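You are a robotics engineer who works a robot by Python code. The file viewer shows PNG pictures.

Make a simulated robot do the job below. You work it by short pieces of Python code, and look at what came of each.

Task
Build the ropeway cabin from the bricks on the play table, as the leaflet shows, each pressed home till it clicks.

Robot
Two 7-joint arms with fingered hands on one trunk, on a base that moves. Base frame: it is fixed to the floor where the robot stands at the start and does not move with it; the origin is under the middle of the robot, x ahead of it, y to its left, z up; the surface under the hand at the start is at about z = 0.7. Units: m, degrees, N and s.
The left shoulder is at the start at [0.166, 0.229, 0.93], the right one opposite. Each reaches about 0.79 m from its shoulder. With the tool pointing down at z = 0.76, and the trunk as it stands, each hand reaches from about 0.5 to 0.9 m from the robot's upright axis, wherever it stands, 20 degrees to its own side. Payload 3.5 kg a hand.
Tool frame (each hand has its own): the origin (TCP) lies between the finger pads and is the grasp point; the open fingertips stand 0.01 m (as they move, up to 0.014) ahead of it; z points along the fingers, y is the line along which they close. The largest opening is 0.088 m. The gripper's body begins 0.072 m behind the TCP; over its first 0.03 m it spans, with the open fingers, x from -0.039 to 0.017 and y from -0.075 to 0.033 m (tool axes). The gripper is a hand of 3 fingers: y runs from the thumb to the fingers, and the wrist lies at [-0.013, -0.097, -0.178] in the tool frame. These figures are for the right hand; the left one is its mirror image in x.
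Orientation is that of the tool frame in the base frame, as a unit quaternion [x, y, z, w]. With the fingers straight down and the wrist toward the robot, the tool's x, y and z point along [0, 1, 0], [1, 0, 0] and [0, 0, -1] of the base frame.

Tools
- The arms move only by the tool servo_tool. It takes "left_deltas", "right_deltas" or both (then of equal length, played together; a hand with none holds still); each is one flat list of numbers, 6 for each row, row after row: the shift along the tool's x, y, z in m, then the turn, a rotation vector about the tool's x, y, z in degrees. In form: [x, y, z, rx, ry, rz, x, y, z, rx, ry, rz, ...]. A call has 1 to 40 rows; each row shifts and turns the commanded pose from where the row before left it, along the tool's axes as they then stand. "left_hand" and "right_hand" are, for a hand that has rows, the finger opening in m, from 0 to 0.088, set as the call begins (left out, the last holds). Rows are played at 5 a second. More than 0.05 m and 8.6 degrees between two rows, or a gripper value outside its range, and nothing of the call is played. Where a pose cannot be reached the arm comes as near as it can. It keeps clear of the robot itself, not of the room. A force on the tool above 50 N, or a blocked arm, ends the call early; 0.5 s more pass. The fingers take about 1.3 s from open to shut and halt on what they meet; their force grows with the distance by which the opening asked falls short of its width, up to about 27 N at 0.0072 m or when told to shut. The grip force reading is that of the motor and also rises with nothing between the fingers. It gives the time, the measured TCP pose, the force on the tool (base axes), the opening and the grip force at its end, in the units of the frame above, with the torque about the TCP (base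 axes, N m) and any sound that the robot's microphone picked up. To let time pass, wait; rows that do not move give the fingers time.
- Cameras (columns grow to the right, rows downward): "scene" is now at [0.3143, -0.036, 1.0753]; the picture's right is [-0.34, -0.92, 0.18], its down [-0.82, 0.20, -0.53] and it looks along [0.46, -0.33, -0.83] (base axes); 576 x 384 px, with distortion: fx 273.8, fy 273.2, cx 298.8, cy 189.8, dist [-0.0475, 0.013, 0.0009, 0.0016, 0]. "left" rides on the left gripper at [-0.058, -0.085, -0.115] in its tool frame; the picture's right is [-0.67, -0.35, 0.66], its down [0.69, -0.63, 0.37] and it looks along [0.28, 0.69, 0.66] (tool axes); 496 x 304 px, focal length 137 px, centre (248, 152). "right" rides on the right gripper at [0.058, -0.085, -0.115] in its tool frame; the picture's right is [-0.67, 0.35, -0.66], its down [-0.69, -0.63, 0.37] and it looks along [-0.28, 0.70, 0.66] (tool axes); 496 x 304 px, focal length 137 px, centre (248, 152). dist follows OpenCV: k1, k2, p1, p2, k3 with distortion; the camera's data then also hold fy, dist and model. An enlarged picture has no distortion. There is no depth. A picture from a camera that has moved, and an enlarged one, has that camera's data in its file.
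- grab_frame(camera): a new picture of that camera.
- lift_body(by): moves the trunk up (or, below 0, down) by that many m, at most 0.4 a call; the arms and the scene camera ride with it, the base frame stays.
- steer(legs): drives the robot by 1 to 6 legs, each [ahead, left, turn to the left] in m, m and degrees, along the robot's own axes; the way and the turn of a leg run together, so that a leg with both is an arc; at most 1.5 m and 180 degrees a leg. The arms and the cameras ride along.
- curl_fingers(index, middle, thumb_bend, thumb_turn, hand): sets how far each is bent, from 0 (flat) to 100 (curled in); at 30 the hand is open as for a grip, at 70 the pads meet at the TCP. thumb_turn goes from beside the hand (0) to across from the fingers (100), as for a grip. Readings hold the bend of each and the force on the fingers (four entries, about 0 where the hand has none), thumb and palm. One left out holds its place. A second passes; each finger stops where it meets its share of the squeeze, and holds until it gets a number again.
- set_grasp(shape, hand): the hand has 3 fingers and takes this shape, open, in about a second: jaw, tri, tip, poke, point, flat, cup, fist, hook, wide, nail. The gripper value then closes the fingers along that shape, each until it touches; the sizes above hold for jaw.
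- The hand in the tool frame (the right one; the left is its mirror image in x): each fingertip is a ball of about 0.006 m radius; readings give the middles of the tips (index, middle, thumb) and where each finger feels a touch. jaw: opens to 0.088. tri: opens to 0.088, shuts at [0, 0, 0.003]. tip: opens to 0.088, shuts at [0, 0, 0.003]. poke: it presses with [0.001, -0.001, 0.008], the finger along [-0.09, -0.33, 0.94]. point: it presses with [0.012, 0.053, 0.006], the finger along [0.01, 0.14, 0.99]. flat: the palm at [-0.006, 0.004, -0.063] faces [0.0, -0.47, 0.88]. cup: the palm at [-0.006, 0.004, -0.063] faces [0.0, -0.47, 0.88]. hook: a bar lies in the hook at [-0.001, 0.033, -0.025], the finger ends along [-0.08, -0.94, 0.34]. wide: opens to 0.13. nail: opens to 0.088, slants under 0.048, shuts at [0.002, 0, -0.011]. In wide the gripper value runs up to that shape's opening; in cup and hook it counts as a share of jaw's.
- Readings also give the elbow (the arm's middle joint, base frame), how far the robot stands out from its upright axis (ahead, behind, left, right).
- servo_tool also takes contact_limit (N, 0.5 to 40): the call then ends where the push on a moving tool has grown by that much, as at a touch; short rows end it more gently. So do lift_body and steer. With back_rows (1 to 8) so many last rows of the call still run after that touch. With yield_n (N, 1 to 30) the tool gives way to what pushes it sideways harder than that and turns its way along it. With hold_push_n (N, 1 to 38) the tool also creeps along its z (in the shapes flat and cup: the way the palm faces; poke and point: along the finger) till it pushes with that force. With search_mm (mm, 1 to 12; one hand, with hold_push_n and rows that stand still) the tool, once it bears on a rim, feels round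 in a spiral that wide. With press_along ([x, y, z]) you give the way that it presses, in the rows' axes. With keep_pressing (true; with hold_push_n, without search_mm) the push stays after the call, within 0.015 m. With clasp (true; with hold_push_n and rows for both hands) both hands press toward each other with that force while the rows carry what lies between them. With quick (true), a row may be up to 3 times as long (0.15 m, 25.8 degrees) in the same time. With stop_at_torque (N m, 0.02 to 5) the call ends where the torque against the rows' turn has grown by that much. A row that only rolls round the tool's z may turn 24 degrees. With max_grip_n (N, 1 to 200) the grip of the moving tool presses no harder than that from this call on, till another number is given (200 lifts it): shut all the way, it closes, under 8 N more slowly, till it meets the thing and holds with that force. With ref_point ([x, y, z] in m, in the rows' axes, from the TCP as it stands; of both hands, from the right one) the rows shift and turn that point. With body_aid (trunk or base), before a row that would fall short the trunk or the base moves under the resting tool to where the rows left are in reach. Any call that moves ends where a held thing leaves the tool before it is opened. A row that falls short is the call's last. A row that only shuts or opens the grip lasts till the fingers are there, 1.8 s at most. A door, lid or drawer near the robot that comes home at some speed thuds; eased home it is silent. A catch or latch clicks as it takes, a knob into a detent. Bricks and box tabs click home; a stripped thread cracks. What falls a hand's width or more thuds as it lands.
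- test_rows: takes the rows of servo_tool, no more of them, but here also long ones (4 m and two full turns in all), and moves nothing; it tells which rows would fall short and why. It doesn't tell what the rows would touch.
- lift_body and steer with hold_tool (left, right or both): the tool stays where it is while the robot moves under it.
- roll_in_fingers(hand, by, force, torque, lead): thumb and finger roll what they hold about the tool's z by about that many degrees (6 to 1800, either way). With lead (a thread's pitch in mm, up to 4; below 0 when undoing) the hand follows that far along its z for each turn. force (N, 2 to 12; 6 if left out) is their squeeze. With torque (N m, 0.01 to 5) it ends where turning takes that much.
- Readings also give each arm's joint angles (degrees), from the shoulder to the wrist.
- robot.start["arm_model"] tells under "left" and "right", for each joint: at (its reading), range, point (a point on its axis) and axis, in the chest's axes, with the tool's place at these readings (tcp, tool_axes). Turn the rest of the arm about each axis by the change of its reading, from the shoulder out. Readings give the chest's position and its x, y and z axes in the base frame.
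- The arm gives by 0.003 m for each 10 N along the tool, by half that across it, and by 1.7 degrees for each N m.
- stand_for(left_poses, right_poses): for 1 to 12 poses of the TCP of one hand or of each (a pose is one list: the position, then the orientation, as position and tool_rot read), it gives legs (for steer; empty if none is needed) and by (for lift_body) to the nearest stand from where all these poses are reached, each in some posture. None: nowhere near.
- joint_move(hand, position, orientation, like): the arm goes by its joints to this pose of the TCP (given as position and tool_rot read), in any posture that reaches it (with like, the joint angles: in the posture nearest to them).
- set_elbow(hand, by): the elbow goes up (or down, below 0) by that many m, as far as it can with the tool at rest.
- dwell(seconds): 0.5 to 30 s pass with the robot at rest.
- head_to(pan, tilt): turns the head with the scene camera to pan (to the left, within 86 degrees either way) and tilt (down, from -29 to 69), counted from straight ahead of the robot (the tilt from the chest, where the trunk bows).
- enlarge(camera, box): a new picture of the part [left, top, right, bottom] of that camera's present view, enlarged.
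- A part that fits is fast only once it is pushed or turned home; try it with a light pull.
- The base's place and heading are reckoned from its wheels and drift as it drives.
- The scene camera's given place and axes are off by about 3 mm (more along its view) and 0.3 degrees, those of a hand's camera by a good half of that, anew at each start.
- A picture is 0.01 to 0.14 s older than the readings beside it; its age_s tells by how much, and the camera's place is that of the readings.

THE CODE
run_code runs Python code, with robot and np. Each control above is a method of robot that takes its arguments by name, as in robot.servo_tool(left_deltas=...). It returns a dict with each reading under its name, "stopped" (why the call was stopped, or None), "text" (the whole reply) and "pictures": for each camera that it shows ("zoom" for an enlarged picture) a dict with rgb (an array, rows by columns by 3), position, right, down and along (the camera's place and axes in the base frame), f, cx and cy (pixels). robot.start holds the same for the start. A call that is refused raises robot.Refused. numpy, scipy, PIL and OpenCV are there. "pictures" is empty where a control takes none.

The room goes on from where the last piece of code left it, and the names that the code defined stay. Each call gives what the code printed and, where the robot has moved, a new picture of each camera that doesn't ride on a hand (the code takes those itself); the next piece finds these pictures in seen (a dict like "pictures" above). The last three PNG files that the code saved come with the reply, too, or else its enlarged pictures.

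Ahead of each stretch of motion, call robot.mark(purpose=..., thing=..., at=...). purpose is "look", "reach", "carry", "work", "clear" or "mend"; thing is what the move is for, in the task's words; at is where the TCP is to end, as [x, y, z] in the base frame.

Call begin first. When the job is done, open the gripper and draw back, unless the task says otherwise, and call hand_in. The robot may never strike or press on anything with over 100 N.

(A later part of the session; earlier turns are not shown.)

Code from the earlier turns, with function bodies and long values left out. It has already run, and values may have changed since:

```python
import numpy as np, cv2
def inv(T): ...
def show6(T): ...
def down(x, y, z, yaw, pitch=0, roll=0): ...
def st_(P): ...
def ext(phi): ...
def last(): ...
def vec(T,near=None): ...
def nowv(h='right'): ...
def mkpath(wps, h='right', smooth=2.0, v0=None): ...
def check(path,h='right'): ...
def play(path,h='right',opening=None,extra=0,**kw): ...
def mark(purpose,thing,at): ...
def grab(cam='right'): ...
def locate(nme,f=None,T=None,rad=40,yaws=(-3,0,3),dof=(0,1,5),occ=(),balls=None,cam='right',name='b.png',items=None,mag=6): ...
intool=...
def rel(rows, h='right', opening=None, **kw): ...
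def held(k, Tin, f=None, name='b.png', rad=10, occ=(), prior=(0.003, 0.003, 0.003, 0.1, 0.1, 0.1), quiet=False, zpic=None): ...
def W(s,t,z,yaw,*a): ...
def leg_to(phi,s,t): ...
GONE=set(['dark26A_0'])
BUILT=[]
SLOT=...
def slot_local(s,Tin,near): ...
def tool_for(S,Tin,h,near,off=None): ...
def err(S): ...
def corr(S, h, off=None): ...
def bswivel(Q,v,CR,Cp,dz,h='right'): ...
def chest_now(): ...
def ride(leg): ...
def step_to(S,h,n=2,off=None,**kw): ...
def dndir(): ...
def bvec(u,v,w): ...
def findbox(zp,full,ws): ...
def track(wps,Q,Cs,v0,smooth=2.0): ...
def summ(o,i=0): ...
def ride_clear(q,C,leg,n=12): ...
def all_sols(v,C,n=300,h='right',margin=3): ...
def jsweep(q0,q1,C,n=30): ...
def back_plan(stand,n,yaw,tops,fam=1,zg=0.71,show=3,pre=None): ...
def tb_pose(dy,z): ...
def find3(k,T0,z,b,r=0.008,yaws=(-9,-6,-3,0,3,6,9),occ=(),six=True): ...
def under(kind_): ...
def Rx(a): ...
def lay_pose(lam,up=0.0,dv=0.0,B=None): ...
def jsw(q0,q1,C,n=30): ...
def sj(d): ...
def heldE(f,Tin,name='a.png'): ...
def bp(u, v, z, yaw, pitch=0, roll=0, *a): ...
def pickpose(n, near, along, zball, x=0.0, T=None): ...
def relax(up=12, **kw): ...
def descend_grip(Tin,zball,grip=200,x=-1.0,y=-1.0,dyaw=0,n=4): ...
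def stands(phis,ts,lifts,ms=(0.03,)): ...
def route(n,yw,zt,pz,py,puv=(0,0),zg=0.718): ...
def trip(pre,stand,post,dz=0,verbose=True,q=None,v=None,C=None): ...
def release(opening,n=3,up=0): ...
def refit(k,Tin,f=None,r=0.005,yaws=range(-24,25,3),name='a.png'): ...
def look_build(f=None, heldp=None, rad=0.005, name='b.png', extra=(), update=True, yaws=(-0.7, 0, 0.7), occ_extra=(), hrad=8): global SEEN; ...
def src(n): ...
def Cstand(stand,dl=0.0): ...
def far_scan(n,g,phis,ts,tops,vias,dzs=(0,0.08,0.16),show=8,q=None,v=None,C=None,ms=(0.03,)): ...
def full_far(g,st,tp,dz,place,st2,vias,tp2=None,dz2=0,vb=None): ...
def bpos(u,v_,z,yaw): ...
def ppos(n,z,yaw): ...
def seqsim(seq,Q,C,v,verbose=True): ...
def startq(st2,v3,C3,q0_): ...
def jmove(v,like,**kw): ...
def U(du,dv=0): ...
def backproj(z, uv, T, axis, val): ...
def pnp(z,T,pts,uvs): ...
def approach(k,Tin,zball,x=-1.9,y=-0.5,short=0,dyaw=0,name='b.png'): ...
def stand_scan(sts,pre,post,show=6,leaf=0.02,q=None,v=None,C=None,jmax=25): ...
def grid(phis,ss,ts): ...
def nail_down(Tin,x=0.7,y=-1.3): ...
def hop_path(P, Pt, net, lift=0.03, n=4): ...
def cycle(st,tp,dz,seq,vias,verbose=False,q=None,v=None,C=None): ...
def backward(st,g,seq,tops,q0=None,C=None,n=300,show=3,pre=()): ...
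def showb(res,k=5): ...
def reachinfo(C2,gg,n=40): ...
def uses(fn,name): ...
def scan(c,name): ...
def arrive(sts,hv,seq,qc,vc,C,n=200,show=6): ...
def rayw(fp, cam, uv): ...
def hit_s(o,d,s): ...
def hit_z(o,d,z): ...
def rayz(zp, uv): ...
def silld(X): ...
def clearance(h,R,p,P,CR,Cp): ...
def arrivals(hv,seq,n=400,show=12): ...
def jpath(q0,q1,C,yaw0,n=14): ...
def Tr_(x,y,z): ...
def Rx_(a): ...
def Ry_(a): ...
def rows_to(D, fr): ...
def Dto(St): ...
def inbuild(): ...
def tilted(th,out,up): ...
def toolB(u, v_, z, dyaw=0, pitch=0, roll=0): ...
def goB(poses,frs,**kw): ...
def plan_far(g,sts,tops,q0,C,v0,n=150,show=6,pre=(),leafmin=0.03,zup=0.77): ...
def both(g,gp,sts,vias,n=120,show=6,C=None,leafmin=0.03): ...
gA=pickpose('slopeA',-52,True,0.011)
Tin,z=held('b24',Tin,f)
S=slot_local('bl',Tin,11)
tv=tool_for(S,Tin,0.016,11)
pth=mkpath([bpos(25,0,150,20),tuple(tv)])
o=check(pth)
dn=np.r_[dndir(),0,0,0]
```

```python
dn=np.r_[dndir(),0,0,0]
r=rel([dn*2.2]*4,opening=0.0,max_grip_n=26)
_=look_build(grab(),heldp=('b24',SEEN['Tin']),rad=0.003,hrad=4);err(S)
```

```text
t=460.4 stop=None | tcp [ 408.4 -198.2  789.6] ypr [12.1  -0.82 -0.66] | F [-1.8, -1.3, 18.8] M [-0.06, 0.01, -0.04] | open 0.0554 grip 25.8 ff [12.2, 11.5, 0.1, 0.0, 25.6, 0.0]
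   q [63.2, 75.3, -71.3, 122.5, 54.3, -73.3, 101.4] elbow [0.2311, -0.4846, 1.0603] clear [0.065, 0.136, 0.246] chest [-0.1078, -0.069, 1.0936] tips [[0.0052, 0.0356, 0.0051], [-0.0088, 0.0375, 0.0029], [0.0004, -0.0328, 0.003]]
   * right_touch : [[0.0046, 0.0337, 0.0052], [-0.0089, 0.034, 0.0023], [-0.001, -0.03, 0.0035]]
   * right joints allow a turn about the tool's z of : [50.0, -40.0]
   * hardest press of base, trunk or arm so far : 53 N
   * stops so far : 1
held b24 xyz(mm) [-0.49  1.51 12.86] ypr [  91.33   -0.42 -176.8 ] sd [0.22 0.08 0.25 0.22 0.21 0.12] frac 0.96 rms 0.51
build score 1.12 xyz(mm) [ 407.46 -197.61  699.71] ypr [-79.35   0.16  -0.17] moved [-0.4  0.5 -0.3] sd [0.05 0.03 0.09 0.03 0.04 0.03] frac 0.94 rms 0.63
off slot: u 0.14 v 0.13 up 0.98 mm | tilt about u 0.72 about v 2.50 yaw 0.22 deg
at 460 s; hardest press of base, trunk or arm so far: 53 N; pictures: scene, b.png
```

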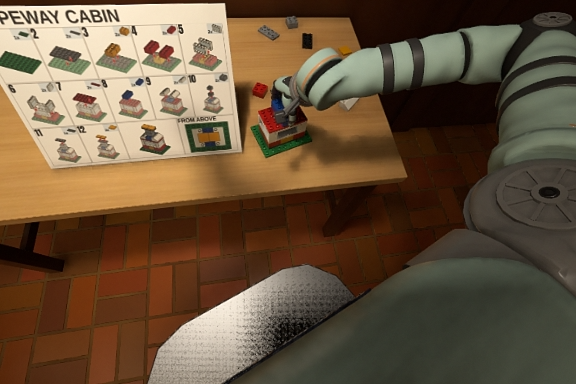

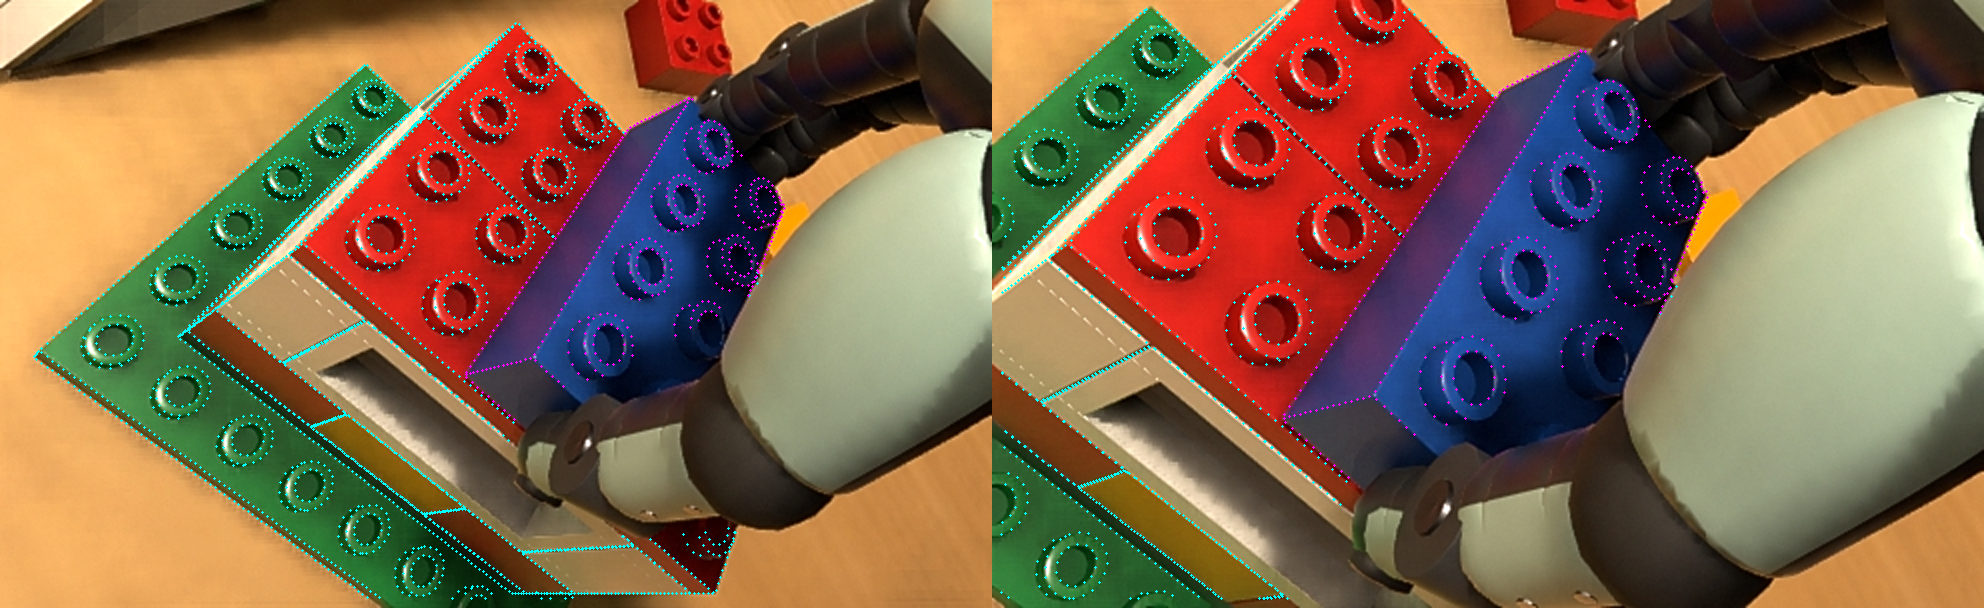

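```python
r=rel([dn*2]*2,opening=0.0,max_grip_n=26)
_=look_build(grab(),heldp=('b24',SEEN['Tin']),rad=0.003,hrad=4);err(S)
```

```text
t=461.2 stop=None | tcp [ 406.6 -197.3  787.2] ypr [12.35 -0.89 -0.76] | F [-1.1, -1.9, 24.6] M [-0.1, -0.02, -0.01] | open 0.0539 grip 25.7 ff [12.6, 11.6, 0.0, 0.0, 26.3, 0.0]
   q [63.0, 74.9, -71.3, 122.2, 53.8, -73.2, 101.3] elbow [0.2331, -0.4836, 1.0575] clear [0.065, 0.133, 0.246] chest [-0.1083, -0.0687, 1.0937] tips [[0.0041, 0.0358, 0.0035], [-0.0097, 0.0369, 0.0029], [-0.0012, -0.0325, 0.0014]]
   * right_touch : [[0.0032, 0.0326, 0.0041], [-0.01, 0.0337, 0.0032], [-0.0003, -0.0299, 0.0016]]
   * right joints allow a turn about the tool's z of : [50.0, -40.0]
   * heard : click
   * hardest press of base, trunk or arm so far : 53 N
   * stops so far : 1
held b24 xyz(mm) [-1.71  1.29 11.52] ypr [  91.66   -0.93 -179.5 ] sd [0.35 0.12 0.38 0.28 0.29 0.15] frac 0.96 rms 0.54
build score 1.11 xyz(mm) [ 408.04 -198.93  700.52] ypr [-79.31   0.1   -0.23] moved [ 0.6 -1.3  0.5] sd [0.05 0.03 0.09 0.03 0.04 0.03] frac 0.96 rms 0.64
off slot: u 0.24 v 0.16 up -0.09 mm | tilt about u 0.35 about v -0.31 yaw 0.04 deg
at 461 s; hardest press of base, trunk or arm so far: 53 N; pictures: scene, b.png
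```

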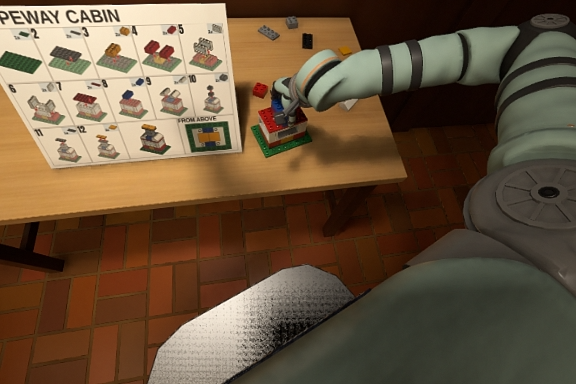

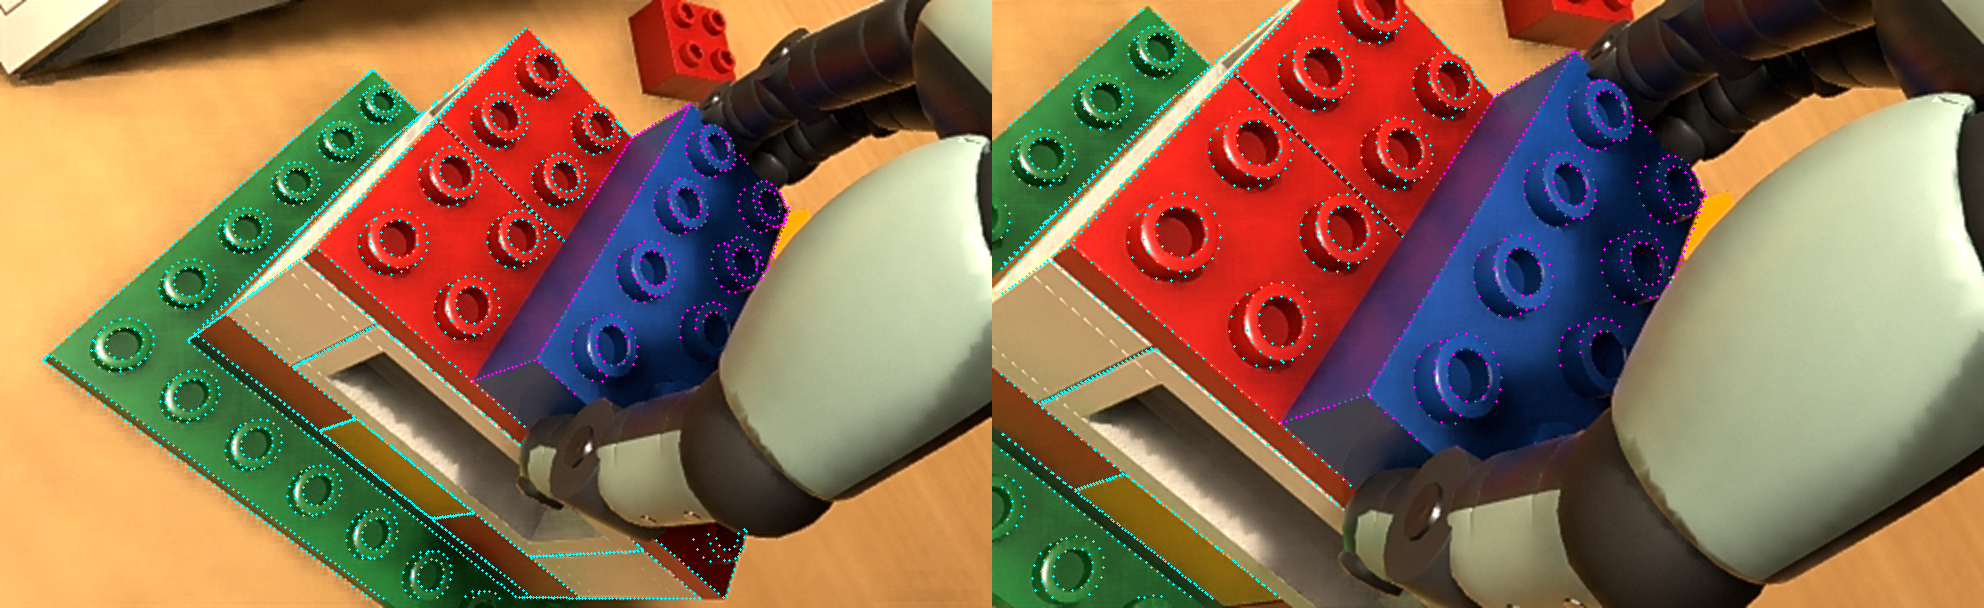

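```python
BUILT.append('bl')
mark('clear','blue 2x4 brick',bpos(0,0,130,0)[:3])
r=release(0.086,n=3)
mark('reach','white slope',gA[:3])
v=nowv();gA=pickpose('slopeA',-52,True,0.011)
pth=mkpath([(v[0],v[1],0.835,v[3]),(0.45,-0.31,0.83,-22),(gA[0],gA[1],0.775,gA[3]),(gA[0],gA[1],0.745,gA[3])]);o=check(pth);assert o['ok'] and o['leaf'].min()>0.035
r=play(pth,max_grip_n=200)
f=grab();Tl,z=locate('slopeA',f,rad=25);Tin=intool(Tl,z);print(show6(Tin))
```

```text
t=462.2 stop=None | tcp [ 406.3 -198.7  785.2] ypr [12.35 -0.52 -0.47] | F [0.6, -0.6, 0.5] M [-0.04, 0.0, 0.02] | open 0.0760 grip 0.0 ff [0.0, 0.0, 0.0, 0.0, 0.0, 0.0]
   q [62.7, 75.3, -71.3, 122.6, 53.9, -73.1, 101.4] elbow [0.2287, -0.4841, 1.0579] clear [0.066, 0.131, 0.246] chest [-0.1055, -0.0687, 1.0928] tips [[0.0044, 0.0459, 0.0038], [-0.0099, 0.0456, 0.0034], [0.0003, -0.0463, 0.0019]]
   * right joints allow a turn about the tool's z of : [50.0, -40.0]
   * hardest press of base, trunk or arm so far : 53 N
   * stops so far : 1
sim: rows 12 ikerr 0.0002 leaf 0.066@0 table/wall 0.091 self 0.247 jointmargin 19(j4) q_end [ 60.  78. -73.  95.  70. -87. 139.] elbow [ 0.215 -0.502  1.058]
test: every row is in reach
t=465.3 stop=None | tcp [ 480.9 -411.2  743.4] ypr [-5.243e+01 -2.500e-01  3.000e-02] | F [-0.1, 0.4, 0.9] M [0.02, 0.01, 0.01] | open 0.0802 grip 0.1 ff [0.0, 0.0, 0.0, 0.1, 0.0, 0.0]
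   q [59.7, 78.5, -72.7, 95.5, 69.9, -87.2, 139.4] elbow [0.2173, -0.4994, 1.0591] clear [0.177, 0.089, 0.249] chest [-0.1047, -0.0684, 1.0922] tips [[0.0051, 0.0484, 0.0024], [-0.0091, 0.0488, 0.0034], [-0.0004, -0.0495, 0.0011]]
   * right joints allow a turn about the tool's z of : [30.0, -60.0]
   * hardest press of base, trunk or arm so far : 53 N
   * stops so far : 1
slopeA score 0.77 xyz(mm) [ 476.7  -410.86  700.  ] ypr [-52.37   0.     0.  ] shift [-2.3  0.2  0. ] frac 0.81 rms 0.68 
   6dof xyz(mm) [ 476.4  -410.24  701.69] ypr [-52.44  -0.17  -1.15] sd [0.05 0.2  0.31 0.24 0.24 0.13] 0.58
xyz(mm) [-2.35 -3.24 46.22] ypr [  89.95   -0.4  -179.85]
at 465 s; hardest press of base, trunk or arm so far: 53 N; pictures: scene, b.png
```

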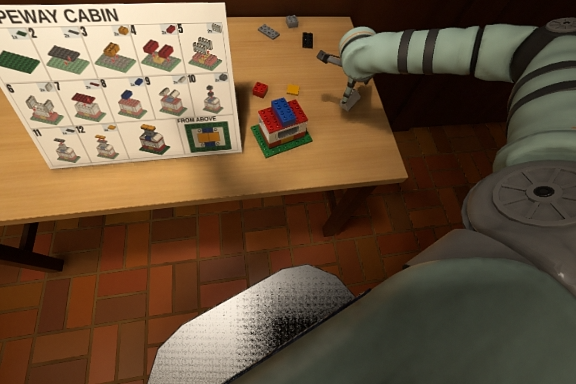

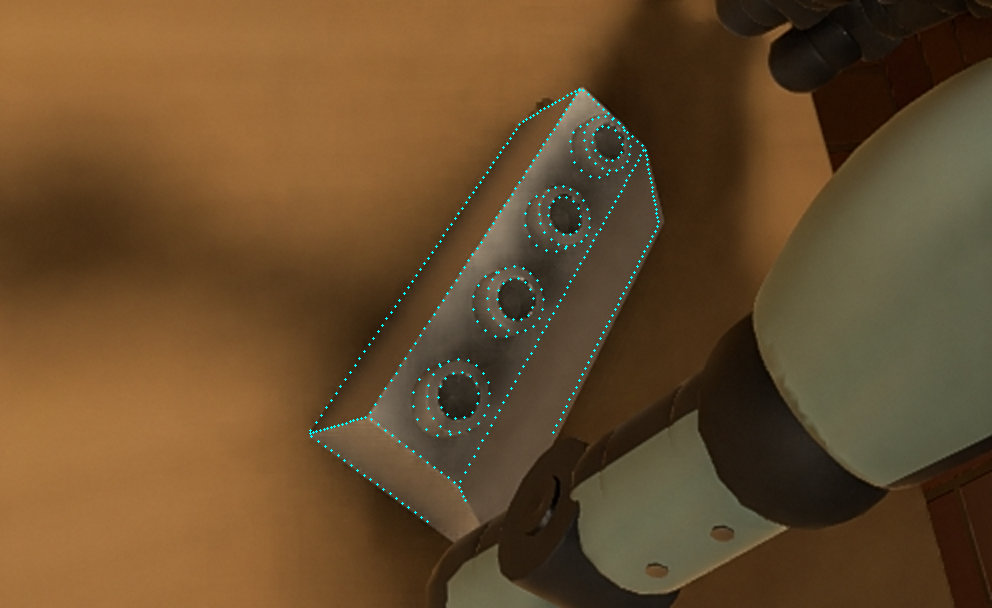

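```python
Tin=intool(z['fit6'],z);print(show6(Tin))
Tin=descend_grip(Tin,11.5,grip=12,x=-4.0,y=-1.0)
Tin,z=held('slope',Tin);print(last().get('right_touch'))
```

```text
xyz(mm) [-2.22 -3.91 44.53] ypr [ 90.01  -0.23 179.  ]
t=466.2 stop=None | tcp [ 480.6 -409.6  715.7] ypr [-52.43  -0.22  -0.08] | F [-0.7, -0.1, 0.2] M [-0.01, 0.02, 0.0] | open 0.0802 grip 0.0 ff [0.1, 0.1, 0.0, 0.1, 0.1, 0.0]
   q [57.7, 75.0, -73.3, 92.0, 66.5, -84.9, 139.7] elbow [0.2215, -0.4895, 1.0424] clear [0.177, 0.062, 0.247] chest [-0.1046, -0.0685, 1.0921] tips [[0.0051, 0.0484, 0.0024], [-0.0091, 0.0488, 0.0034], [-0.0004, -0.0495, 0.0011]]
   * right joints allow a turn about the tool's z of : [40.0, -60.0]
   * hardest press of base, trunk or arm so far : 53 N
   * stops so far : 1
t=468.1 stop=None | tcp [ 480.5 -409.4  716. ] ypr [-5.243e+01 -2.500e-01  3.000e-02] | F [0.2, 0.0, -0.2] M [0.01, -0.02, -0.03] | open 0.0604 grip 12.1 ff [7.2, 4.0, 0.0, 0.1, 11.0, 0.1]
   q [57.7, 75.1, -73.3, 92.0, 66.5, -84.9, 139.7] elbow [0.2251, -0.4942, 1.0419] clear [0.177, 0.062, 0.247] chest [-0.1047, -0.0684, 1.0922] tips [[0.005, 0.0329, 0.0033], [-0.0087, 0.0345, 0.0025], [-0.0004, -0.0387, 0.003]]
   * left_mean force : [-0.1, 0.21, 0.06]
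   * right_mean force : [-0.22, -0.11, 0.08]
   * right_touch : [[0.0054, 0.0305, 0.0034], [-0.0086, 0.0299, 0.0031], [-0.0001, -0.0341, 0.0026]]
   * right joints allow a turn about the tool's z of : [40.0, -60.0]
   * hardest press of base, trunk or arm so far : 53 N
   * stops so far : 1
held slope xyz(mm) [-3.86 -2.88 15.96] ypr [ 8.9950e+01 -6.0000e-02  1.7875e+02] sd [0.06 0.3  0.36 0.3  0.29 0.16] frac 0.88 rms 0.66
[[0.0054, 0.0305, 0.0034], [-0.0086, 0.0299, 0.0031], [-0.0001, -0.0341, 0.0026]]
at 468 s; hardest press of base, trunk or arm so far: 53 N; pictures: scene, b.png
```

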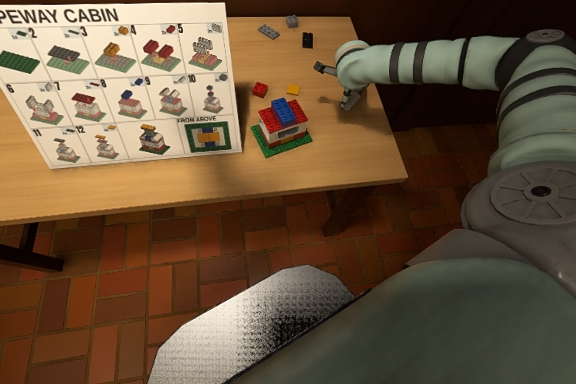

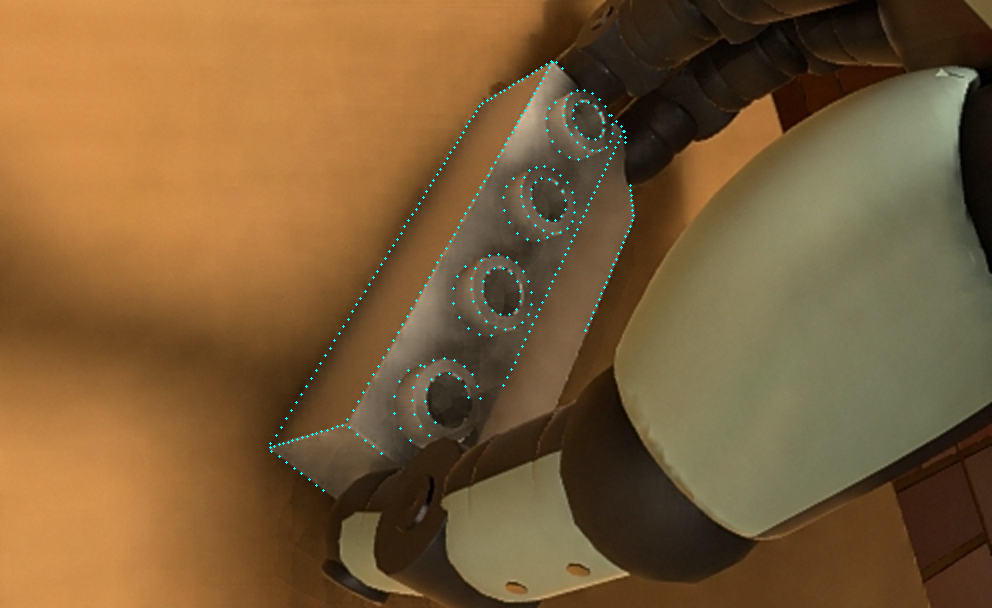

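```python
GONE.add('slopeA') if isinstance(GONE,set) else GONE.append('slopeA')
S=slot_local('sR',Tin,11);print(show6(S),show6(SLOT['sR'][1]));tv=tool_for(S,Tin,0.016,11,off=U(6,0));print(tv)
assert abs(tv[3]-11)<10
mark('carry','white slope',tv[:3]);v=nowv()
pth=mkpath([(v[0],v[1],0.77,v[3]+3),bpos(110,15,130,-15),bpos(48,0,128,9),tuple(tv)]);o=check(pth);assert o['ok'] and o['leaf'].min()>0.035
r=play(pth)
_=look_build(grab(),heldp=('slope',Tin),rad=0.006,hrad=6);err(S)
```

```text
xyz(mm) [32.   0.  76.8] ypr [90.  0.  0.] xyz(mm) [32.   0.  76.8] ypr [90.  0.  0.]
[ 0.41724843 -0.2322939   0.8088394  10.63790736 -0.05985986  1.25079423]
sim: rows 12 ikerr 0.0001 leaf 0.100@11 table/wall 0.072 self 0.248 jointmargin 20(j4) q_end [ 63.  83. -69. 123.  59. -66.  96.] elbow [ 0.209 -0.511  1.081]
test: every row is in reach
t=470.9 stop=None | tcp [ 417.9 -231.5  808.4] ypr [10.64 -0.06  1.38] | F [-0.2, 0.3, -0.1] M [0.0, 0.0, 0.0] | open 0.0604 grip 12.0 ff [7.1, 3.9, 0.0, 0.1, 10.9, 0.0]
   q [62.9, 83.2, -68.7, 123.2, 58.6, -66.5, 96.1] elbow [0.2137, -0.5071, 1.0888] clear [0.1, 0.154, 0.251] chest [-0.1032, -0.0681, 1.0905] tips [[0.005, 0.0329, 0.0033], [-0.009, 0.0334, 0.0031], [-0.0004, -0.0387, 0.003]]
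   * right_touch : [[0.006, 0.029, 0.0023], [-0.0094, 0.0289, 0.0023], [-0.0003, -0.0338, 0.0038]]
   * right joints allow a turn about the tool's z of : [60.0, -30.0]
   * hardest press of base, trunk or arm so far : 53 N
   * stops so far : 1
held slope xyz(mm) [-4.23 -3.35 15.87] ypr [ 89.46  -0.23 177.61] sd [0.26 0.1  0.33 0.24 0.28 0.14] frac 0.98 rms 0.44
build score 1.02 xyz(mm) [ 407.81 -199.27  700.42] ypr [-79.46   0.09  -0.23] moved [-0.2 -0.3  0.4] sd [0.04 0.02 0.08 0.03 0.03 0.03] frac 0.94 rms 0.62
off slot: u 6.63 v 0.17 up 16.52 mm | tilt about u 0.11 about v -1.09 yaw 0.59 deg
at 471 s; hardest press of base, trunk or arm so far: 53 N; pictures: scene, b.png
```

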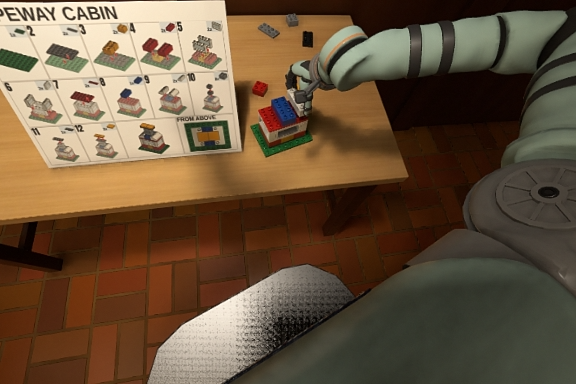

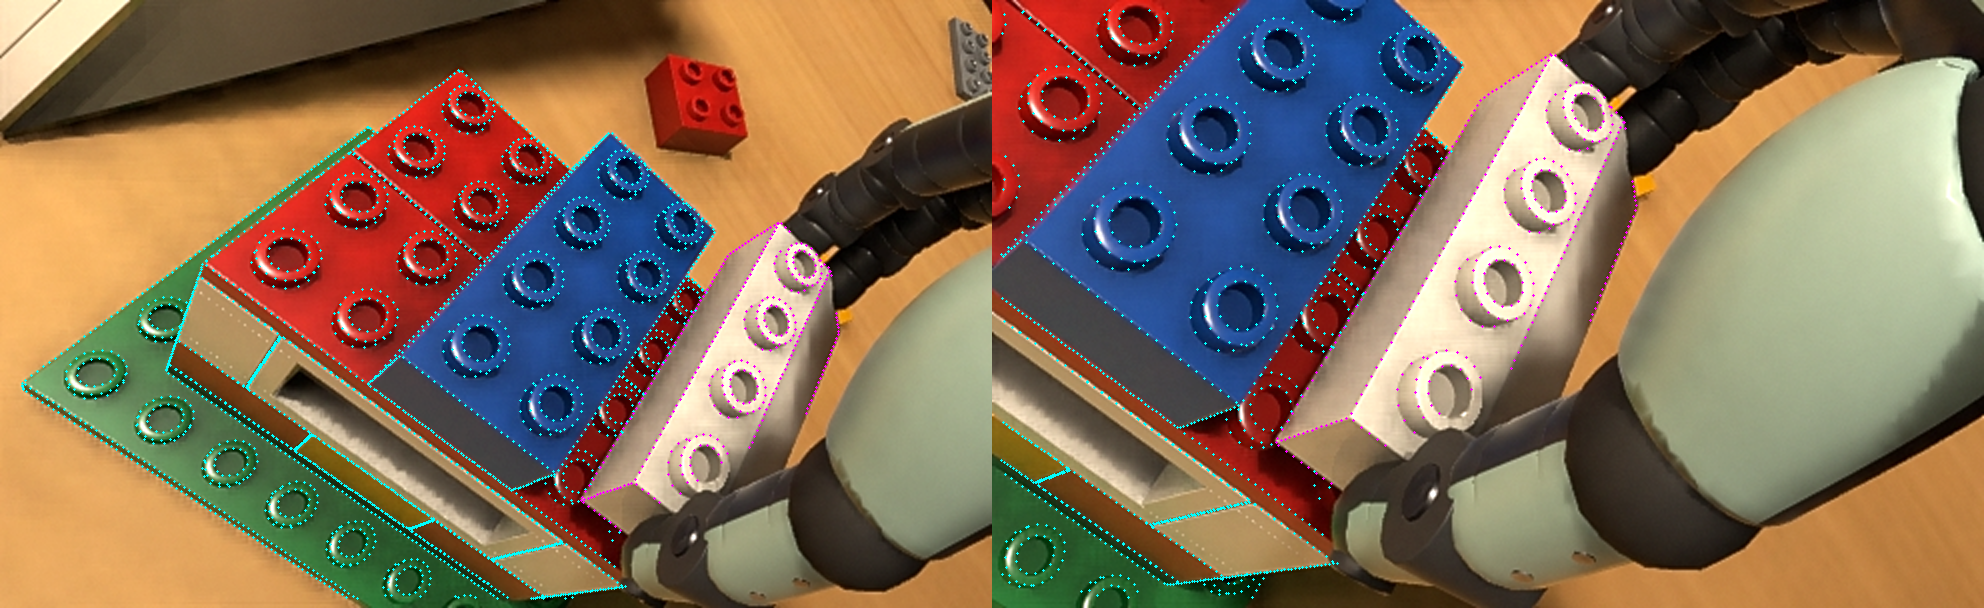

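```python
r=step_to(S,0.006,off=U(1.2,0))
_=look_build(grab(),heldp=('slope',SEEN['Tin']),rad=0.003,hrad=0);err(S)
```

```text
t=471.6 stop=None | tcp [ 416.4 -225.5  797.3] ypr [9.99 0.28 2.14] | F [0.9, -1.2, 1.0] M [0.01, 0.0, 0.02] | open 0.0604 grip 11.9 ff [7.0, 3.9, 0.0, 0.0, 10.9, 0.1]
   q [61.9, 81.4, -68.9, 122.5, 57.2, -66.7, 97.7] elbow [0.2119, -0.5009, 1.0789] clear [0.095, 0.143, 0.25] chest [-0.1031, -0.0679, 1.0905] tips [[0.005, 0.0329, 0.0033], [-0.009, 0.0334, 0.0031], [-0.0004, -0.0387, 0.003]]
   * right_touch : [[0.0051, 0.0296, 0.0022], [-0.0081, 0.0295, 0.0029], [0.0003, -0.0336, 0.0035]]
   * right joints allow a turn about the tool's z of : [50.0, -30.0]
   * hardest press of base, trunk or arm so far : 53 N
   * stops so far : 1
held slope xyz(mm) [-4.59 -2.85 16.37] ypr [8.944e+01 2.000e-02 1.773e+02] sd [0.31 0.12 0.38 0.28 0.31 0.17] frac 0.98 rms 0.48
build score 1.07 xyz(mm) [ 407.62 -197.1   699.99] ypr [-7.937e+01  2.000e-02 -1.600e-01] moved [-0.2  2.2 -0. ] sd [0.05 0.02 0.08 0.03 0.03 0.03] frac 0.95 rms 0.6
off slot: u 0.42 v 0.04 up 5.81 mm | tilt about u 0.11 about v -0.72 yaw 0.02 deg
at 472 s; hardest press of base, trunk or arm so far: 53 N; pictures: scene, b.png
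```

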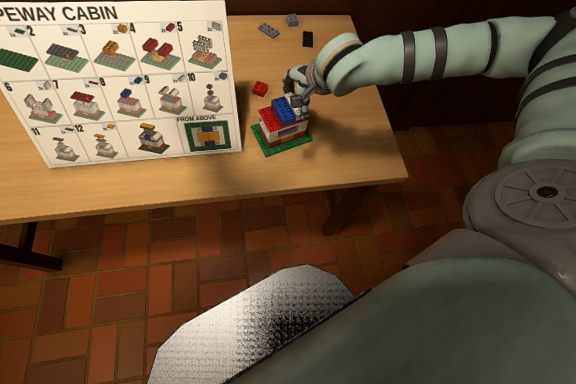

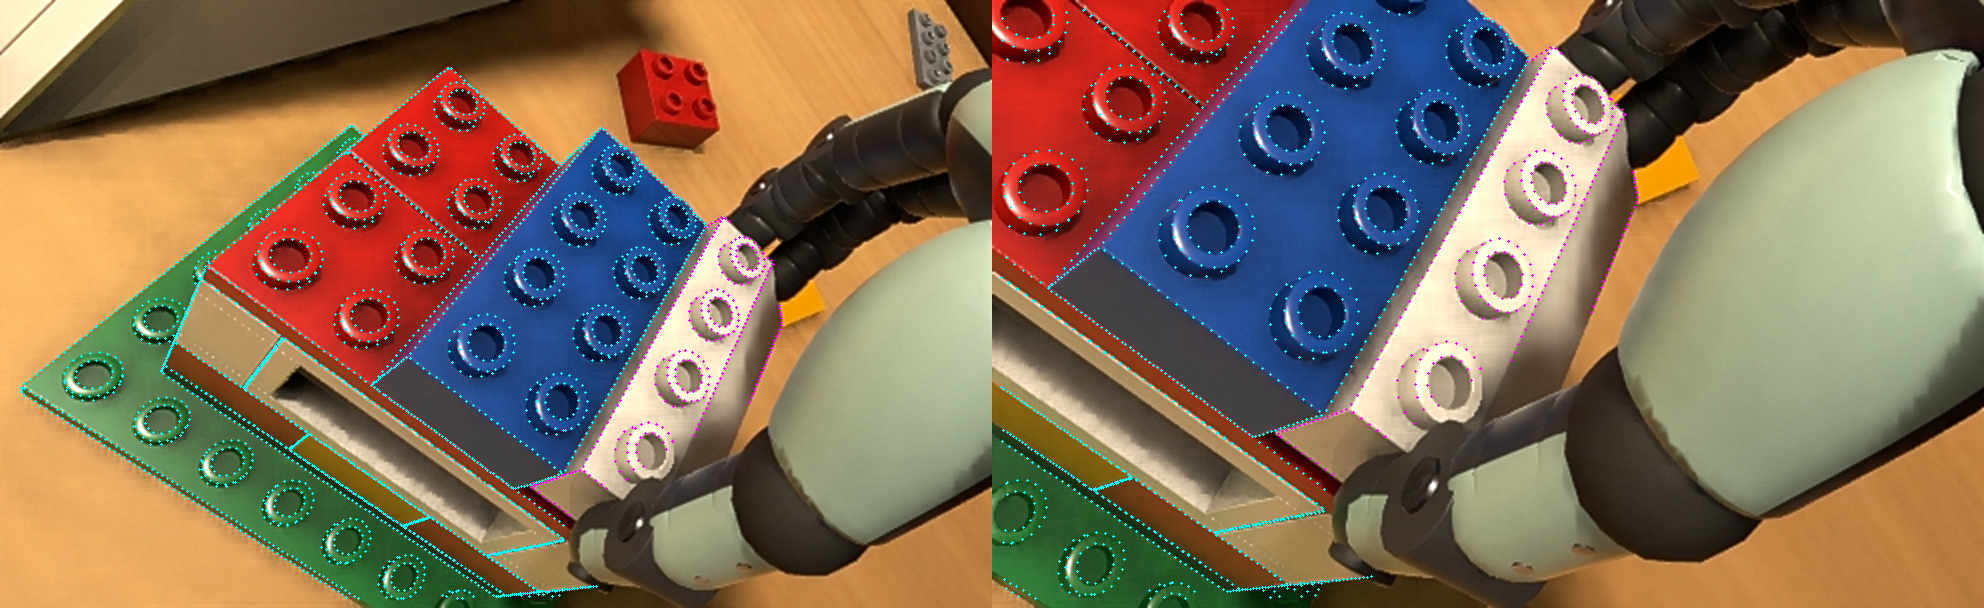

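```python
mark('work','white slope',bpos(28,0,92,0)[:3])
dn=np.r_[dndir(),0,0,0]
c_=corr(S,0.0046);c_[3:]*=0.5
r=rel([c_,dn*2,dn*2,dn*2])
_=look_build(grab(),heldp=('slope',SEEN['Tin']),rad=0.003,hrad=4);err(S)
```

```text
t=472.7 stop=None | tcp [ 416.3 -225.8  793.9] ypr [10.15 -0.    2.52] | F [0.5, 0.8, 9.5] M [0.0, 0.06, 0.03] | open 0.0604 grip 12.0 ff [6.9, 4.1, 0.1, 0.1, 11.2, 0.0]
   q [61.0, 81.1, -68.8, 121.9, 55.8, -65.4, 97.7] elbow [0.219, -0.5025, 1.0748] clear [0.095, 0.139, 0.251] chest [-0.1055, -0.0681, 1.0913] tips [[0.005, 0.0329, 0.0033], [-0.009, 0.0334, 0.0031], [-0.0004, -0.0387, 0.003]]
   * right_touch : [[0.0046, 0.0298, 0.0023], [-0.0082, 0.0292, 0.004], [-0.0005, -0.0339, 0.0032]]
   * right joints allow a turn about the tool's z of : [60.0, -30.0]
   * hardest press of base, trunk or arm so far : 53 N
   * stops so far : 1
held slope xyz(mm) [-4.85 -2.88 15.09] ypr [8.9400e+01 7.0000e-02 1.7594e+02] sd [0.34 0.12 0.41 0.29 0.35 0.18] frac 0.97 rms 0.48
build score 1.07 xyz(mm) [ 407.36 -197.59  701.86] ypr [-79.49   0.12  -0.15] moved [-0.3 -0.5  1.9] sd [0.05 0.02 0.08 0.03 0.03 0.03] frac 0.96 rms 0.6
off slot: u 0.63 v 0.19 up 3.48 mm | tilt about u 0.53 about v -1.64 yaw 0.06 deg
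at 473 s; hardest press of base, trunk or arm so far: 53 N; pictures: scene, b.png
```

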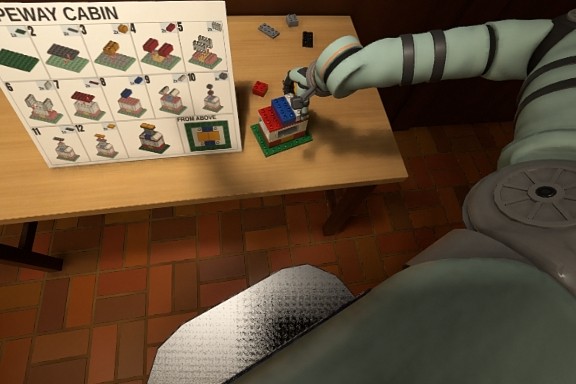

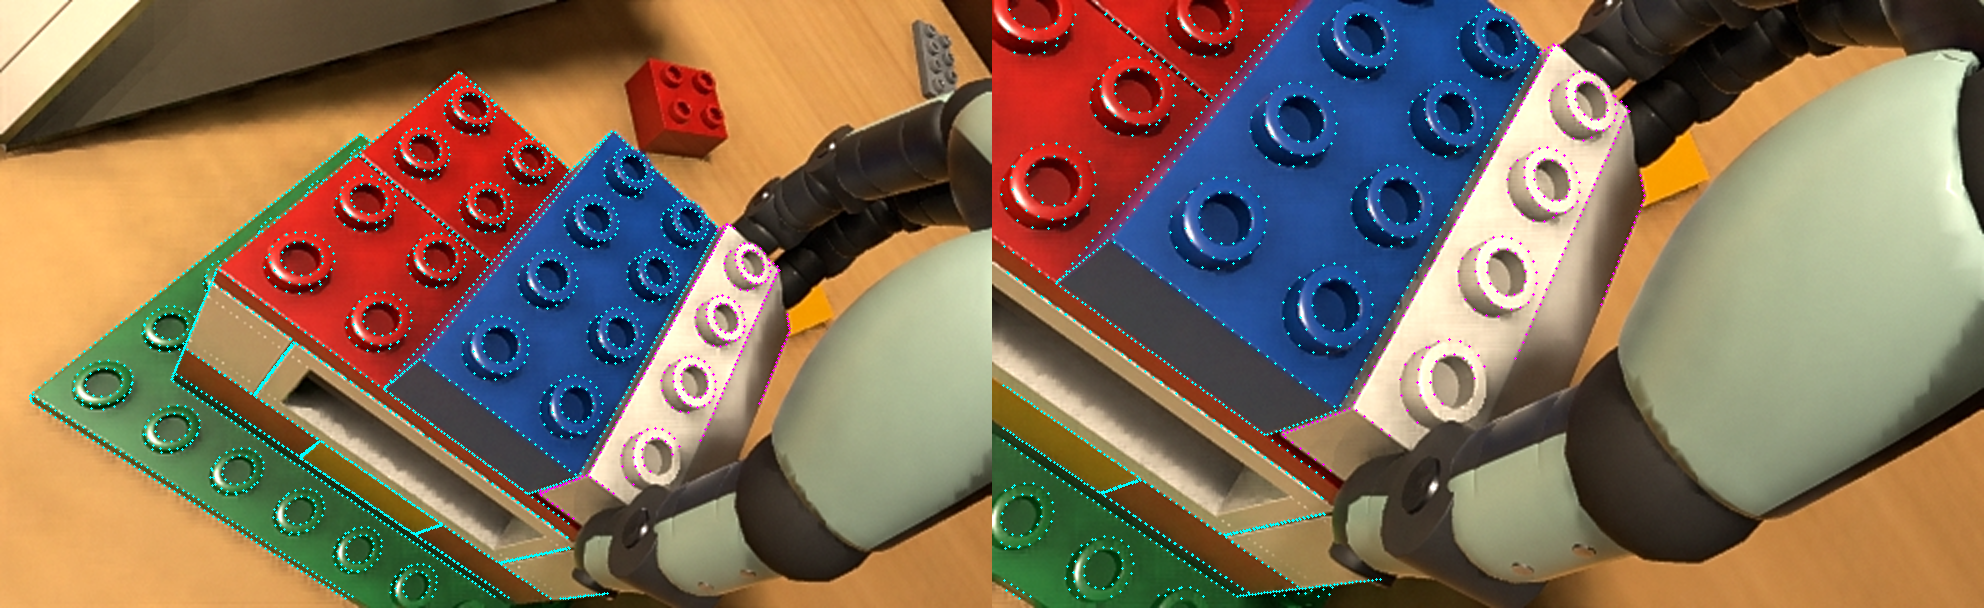

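```python
dn=np.r_[dndir(),0,0,0]
r=rel([dn*2.3]*5,opening=0.0,max_grip_n=26)
_=look_build(grab(),heldp=('slope',SEEN['Tin']),rad=0.003,hrad=5);err(S)
```

```text
t=473.9 stop=None | tcp [ 416.6 -225.   789.6] ypr [10.16 -0.11  2.76] | F [0.2, -1.3, 24.2] M [-0.02, 0.05, -0.04] | open 0.0554 grip 25.6 ff [16.9, 9.2, 0.0, 0.1, 25.6, 0.0]
   q [62.0, 80.8, -71.0, 121.1, 54.4, -63.9, 98.1] elbow [0.2186, -0.5021, 1.0728] clear [0.095, 0.135, 0.25] chest [-0.1082, -0.0684, 1.0913] tips [[0.005, 0.032, 0.0034], [-0.009, 0.0334, 0.0031], [0.0006, -0.0378, 0.0013]]
   * right_touch : [[0.0052, 0.0284, 0.0027], [-0.0085, 0.0294, 0.0029], [0.0003, -0.0342, 0.0016]]
   * right joints allow a turn about the tool's z of : [60.0, -30.0]
   * heard : click
   * hardest press of base, trunk or arm so far : 53 N
   * stops so far : 1
held slope xyz(mm) [-5.2  -2.32 13.87] ypr [ 89.26   0.41 176.27] sd [0.43 0.15 0.5  0.3  0.39 0.18] frac 0.99 rms 0.44
build score 1.09 xyz(mm) [ 407.89 -199.1   701.67] ypr [-79.46   0.1   -0.09] moved [ 0.5 -1.5  1.7] sd [0.05 0.03 0.08 0.03 0.03 0.03] frac 0.96 rms 0.66
off slot: u 0.89 v 0.96 up -0.65 mm | tilt about u 0.87 about v -1.20 yaw 0.26 deg
at 474 s; hardest press of base, trunk or arm so far: 53 N; pictures: scene, b.png
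```

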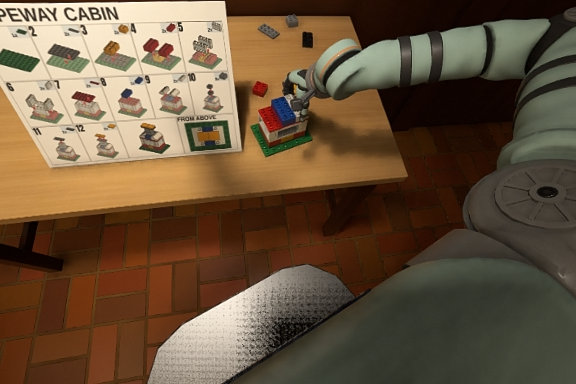

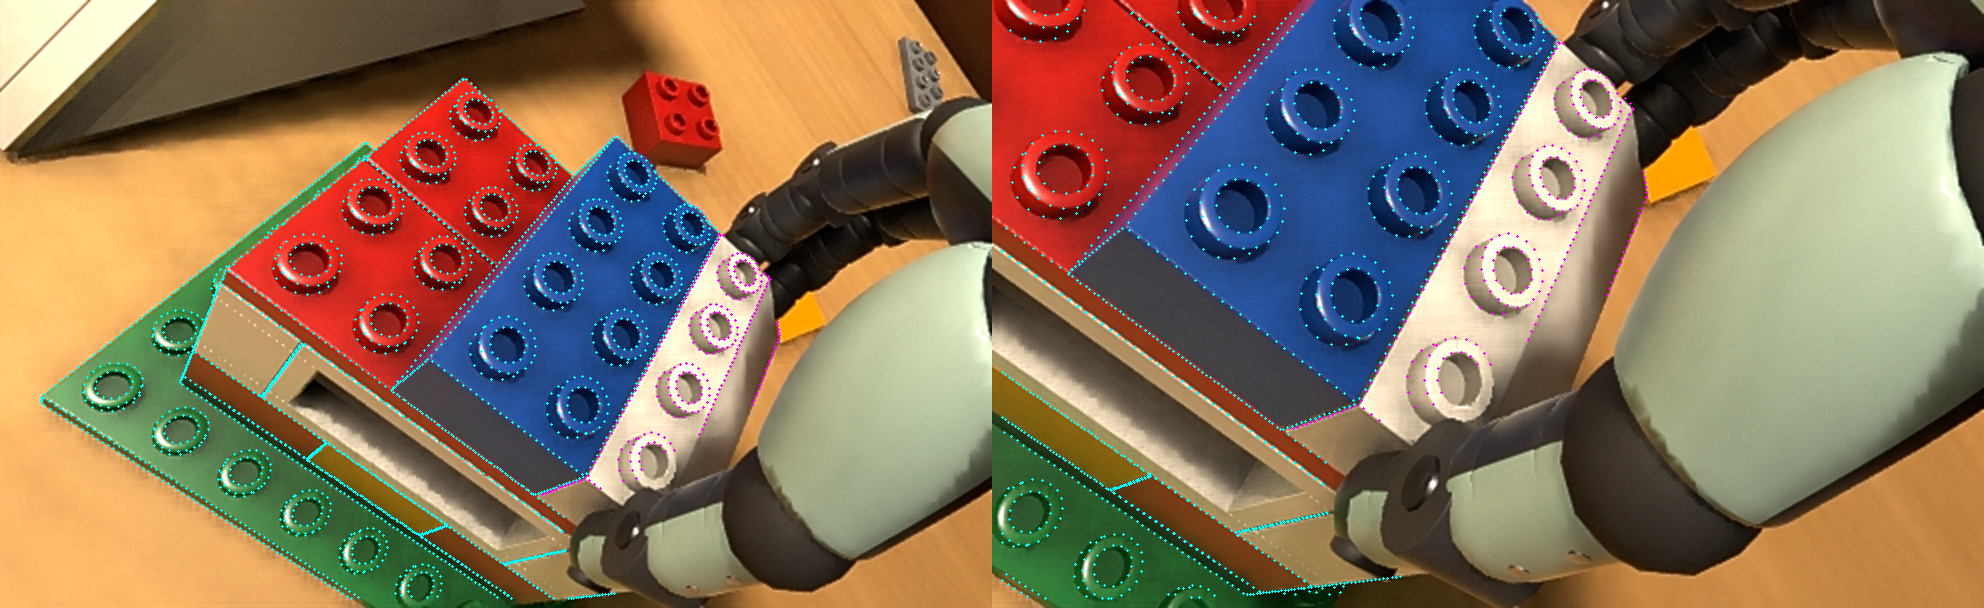

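```python
BUILT.append('sR')
g=pickpose('slopeB',28,True,0.0115);print(g,st_(g[:3]))
def plan_rows(g,sts,tops,vias,dzs=(0,),show=6,q=None,v=None,C=None,zup=0.77,leafmin=0.03,pre=()):
    # rows to a carrying pose, ride, rows down to g
    C_,q_=chest_now();C=C_ if C is None else C;q=q_ if q is None else q;v=nowv() if v is None else v;res=[]
    for st in sts:
        leg=leg_to(*st);M=ride(leg)
        for tp in tops:
            top=np.array(W(*tp,0,0));carry=vec(inv(M)@down(*top),tp[3]-leg[2])
            o1,p1=track(list(vias)+[tuple(carry)],q[None],C[None],v)
            if o1['err'][0]>0.002 or o1['leaf'][0]<leafmin or o1['self'][0]<0.02 or o1['mar'][0]<5 or o1['tab'][0]<0.03: continue
            rc=ride_clear(o1['Q'][0],C,leg,n=8)
            if rc[0]<leafmin+0.005 or rc[1]<0.035 or rc[2]<0.02: continue
            N=len(dzs);Cs=np.repeat((M@C)[None],N,0);Q=np.repeat(o1['Q'],N,0)
            if any(dzs): Q=bswivel(Q,top,Cs[:,:3,:3],Cs[:,:3,3],np.array(dzs))
            wps=list(pre)+[(g[0],g[1],zup,g[3]),tuple(g)];o2,p2=track(wps,Q,Cs,top)
            for i in range(N):
                if o2['err'][i]>0.002 or o2['leaf'][i]<leafmin or o2['mar'][i]<5 or o2['self'][i]<0.02 or o2['tab'][i]<0.02: continue
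                sc=min(o1['leaf'][0],o2['leaf'][i],rc[0],0.05)+min(o2['tab'][i],0.04)+0.0007*min(o2['mar'][i],o1['mar'][0],20)+0.0005*min(o2['j4'][i],o1['j4'][0],20)-0.1*abs(dzs[i])-0.0002*max(o1['jump'][0],o2['jump'][i])-0.015*np.hypot(leg[0],leg[1])-0.0001*abs(leg[2])-0.01*np.linalg.norm(carry[:3]-v[:3])
                res.append(dict(sc=sc,st=st,tp=tp,dz=dzs[i],t1=summ(o1),rc=rc,t2=summ(o2,i),leg=leg,carry=carry,top=top,qg=o2['Q'][i],C=Cs[0],wps=wps))
    res.sort(key=lambda x:-x['sc']);print(len(res),'ok')
    for x in res[:show]: print(round(x['sc'],3),x['st'],x['tp'],x['dz'],np.round(x['leg'],2),'carry',st_(x['carry'][:3]).round(2),x['carry'][3].round(0),'\n   up',x['t1'],x['rc'],'\n   dn',x['t2'])
    return res
v=nowv()
sts=[(ph,round(float(-(ext(ph)+m)),3),t) for ph in (30,40,50,60) for t in (0.28,0.36,0.44) for m in (0.03,)]
res=plan_rows(g,sts,[(0.44,0.36,0.86,28),(0.48,0.40,0.86,35),(0.44,0.30,0.88,35),(0.46,0.42,0.88,45)],[(v[0],v[1],0.84,v[3])],dzs=(0,-0.05,0.05))
```

```text
[ 0.81694432 -0.06239561  0.7145     27.77804043  0.          0.        ] [0.53905847 0.47766954 0.7145    ]
79 ok
0.105 (40, -0.263, 0.36) (0.44, 0.36, 0.86, 28) 0 [ 0.13 -0.07 19.47] carry [0.25 0.12 0.86] 9.0 
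   up err 0.000 leaf 0.094 self 0.250 wall 0.144 mar 49 j4 21 jump 10 q [ 66.  98. -71. 102.  83. -44.  53.] elbow z 1.14 [0.061 0.096 0.03 ] 
   dn err 0.000 leaf 0.063 self 0.218 wall 0.050 mar 51 j4 28 jump 13 q [ 68.  52. -70.  42.  91. -37.  23.] elbow z 1.00
0.105 (40, -0.263, 0.36) (0.48, 0.4, 0.86, 35) 0 [ 0.13 -0.07 19.47] carry [0.3  0.15 0.86] 16.0 
   up err 0.000 leaf 0.094 self 0.250 wall 0.145 mar 57 j4 21 jump 15 q [ 70.  87. -70.  87.  95. -45.  33.] elbow z 1.11 [0.083 0.063 0.03 ] 
   dn err 0.000 leaf 0.075 self 0.218 wall 0.050 mar 61 j4 28 jump 11 q [ 68.  53. -71.  42.  92. -36.  23.] elbow z 1.00
0.104 (40, -0.263, 0.44) (0.44, 0.36, 0.86, 28) 0 [ 0.17 -0.   19.47] carry [0.23 0.05 0.86] 9.0 
   up err 0.000 leaf 0.094 self 0.250 wall 0.145 mar 39 j4 20 jump 13 q [ 61. 108. -74. 103.  93. -31.  36.] elbow z 1.17 [0.061 0.096 0.03 ] 
   dn err 0.000 leaf 0.063 self 0.236 wall 0.050 mar 41 j4 39 jump 10 q [ 62.  65. -72.  53.  96. -32.  19.] elbow z 1.02
0.104 (40, -0.263, 0.36) (0.44, 0.3, 0.88, 35) 0 [ 0.13 -0.07 19.47] carry [0.23 0.07 0.88] 16.0 
   up err 0.000 leaf 0.094 self 0.250 wall 0.145 mar 40 j4 20 jump 16 q [ 64. 107. -73. 101. 104. -35.  22.] elbow z 1.17 [0.112 0.086 0.03 ] 
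   dn err 0.000 leaf 0.075 self 0.218 wall 0.050 mar 42 j4 28 jump 11 q [ 68.  53. -72.  42.  92. -36.  23.] elbow z 1.00
0.104 (50, -0.258, 0.28) (0.48, 0.4, 0.86, 35) 0 [ 0.08 -0.15 29.47] carry [0.29 0.1  0.86] 6.0 
   up err 0.000 leaf 0.094 self 0.250 wall 0.147 mar 53 j4 21 jump 11 q [ 67.  94. -71.  91.  90. -44.  45.] elbow z 1.13 [0.088 0.063 0.03 ] 
   dn err 0.000 leaf 0.098 self 0.228 wall 0.050 mar 55 j4 32 jump 11 q [ 65.  59. -72.  46.  86. -36.  36.] elbow z 1.01
0.104 (50, -0.258, 0.28) (0.44, 0.36, 0.86, 28) 0 [ 0.08 -0.15 29.47] carry [0.24 0.08 0.86] -1.0 
   up err 0.000 leaf 0.094 self 0.250 wall 0.146 mar 44 j4 21 jump 7 q [ 63. 103. -71. 106.  78. -45.  66.] elbow z 1.15 [0.061 0.096 0.03 ] 
   dn err 0.000 leaf 0.063 self 0.228 wall 0.050 mar 46 j4 32 jump 13 q [ 65.  59. -71.  46.  86. -36.  36.] elbow z 1.01
at 474 s; hardest press of base, trunk or arm so far: 53 N; pictures: none, as the robot has not moved
```

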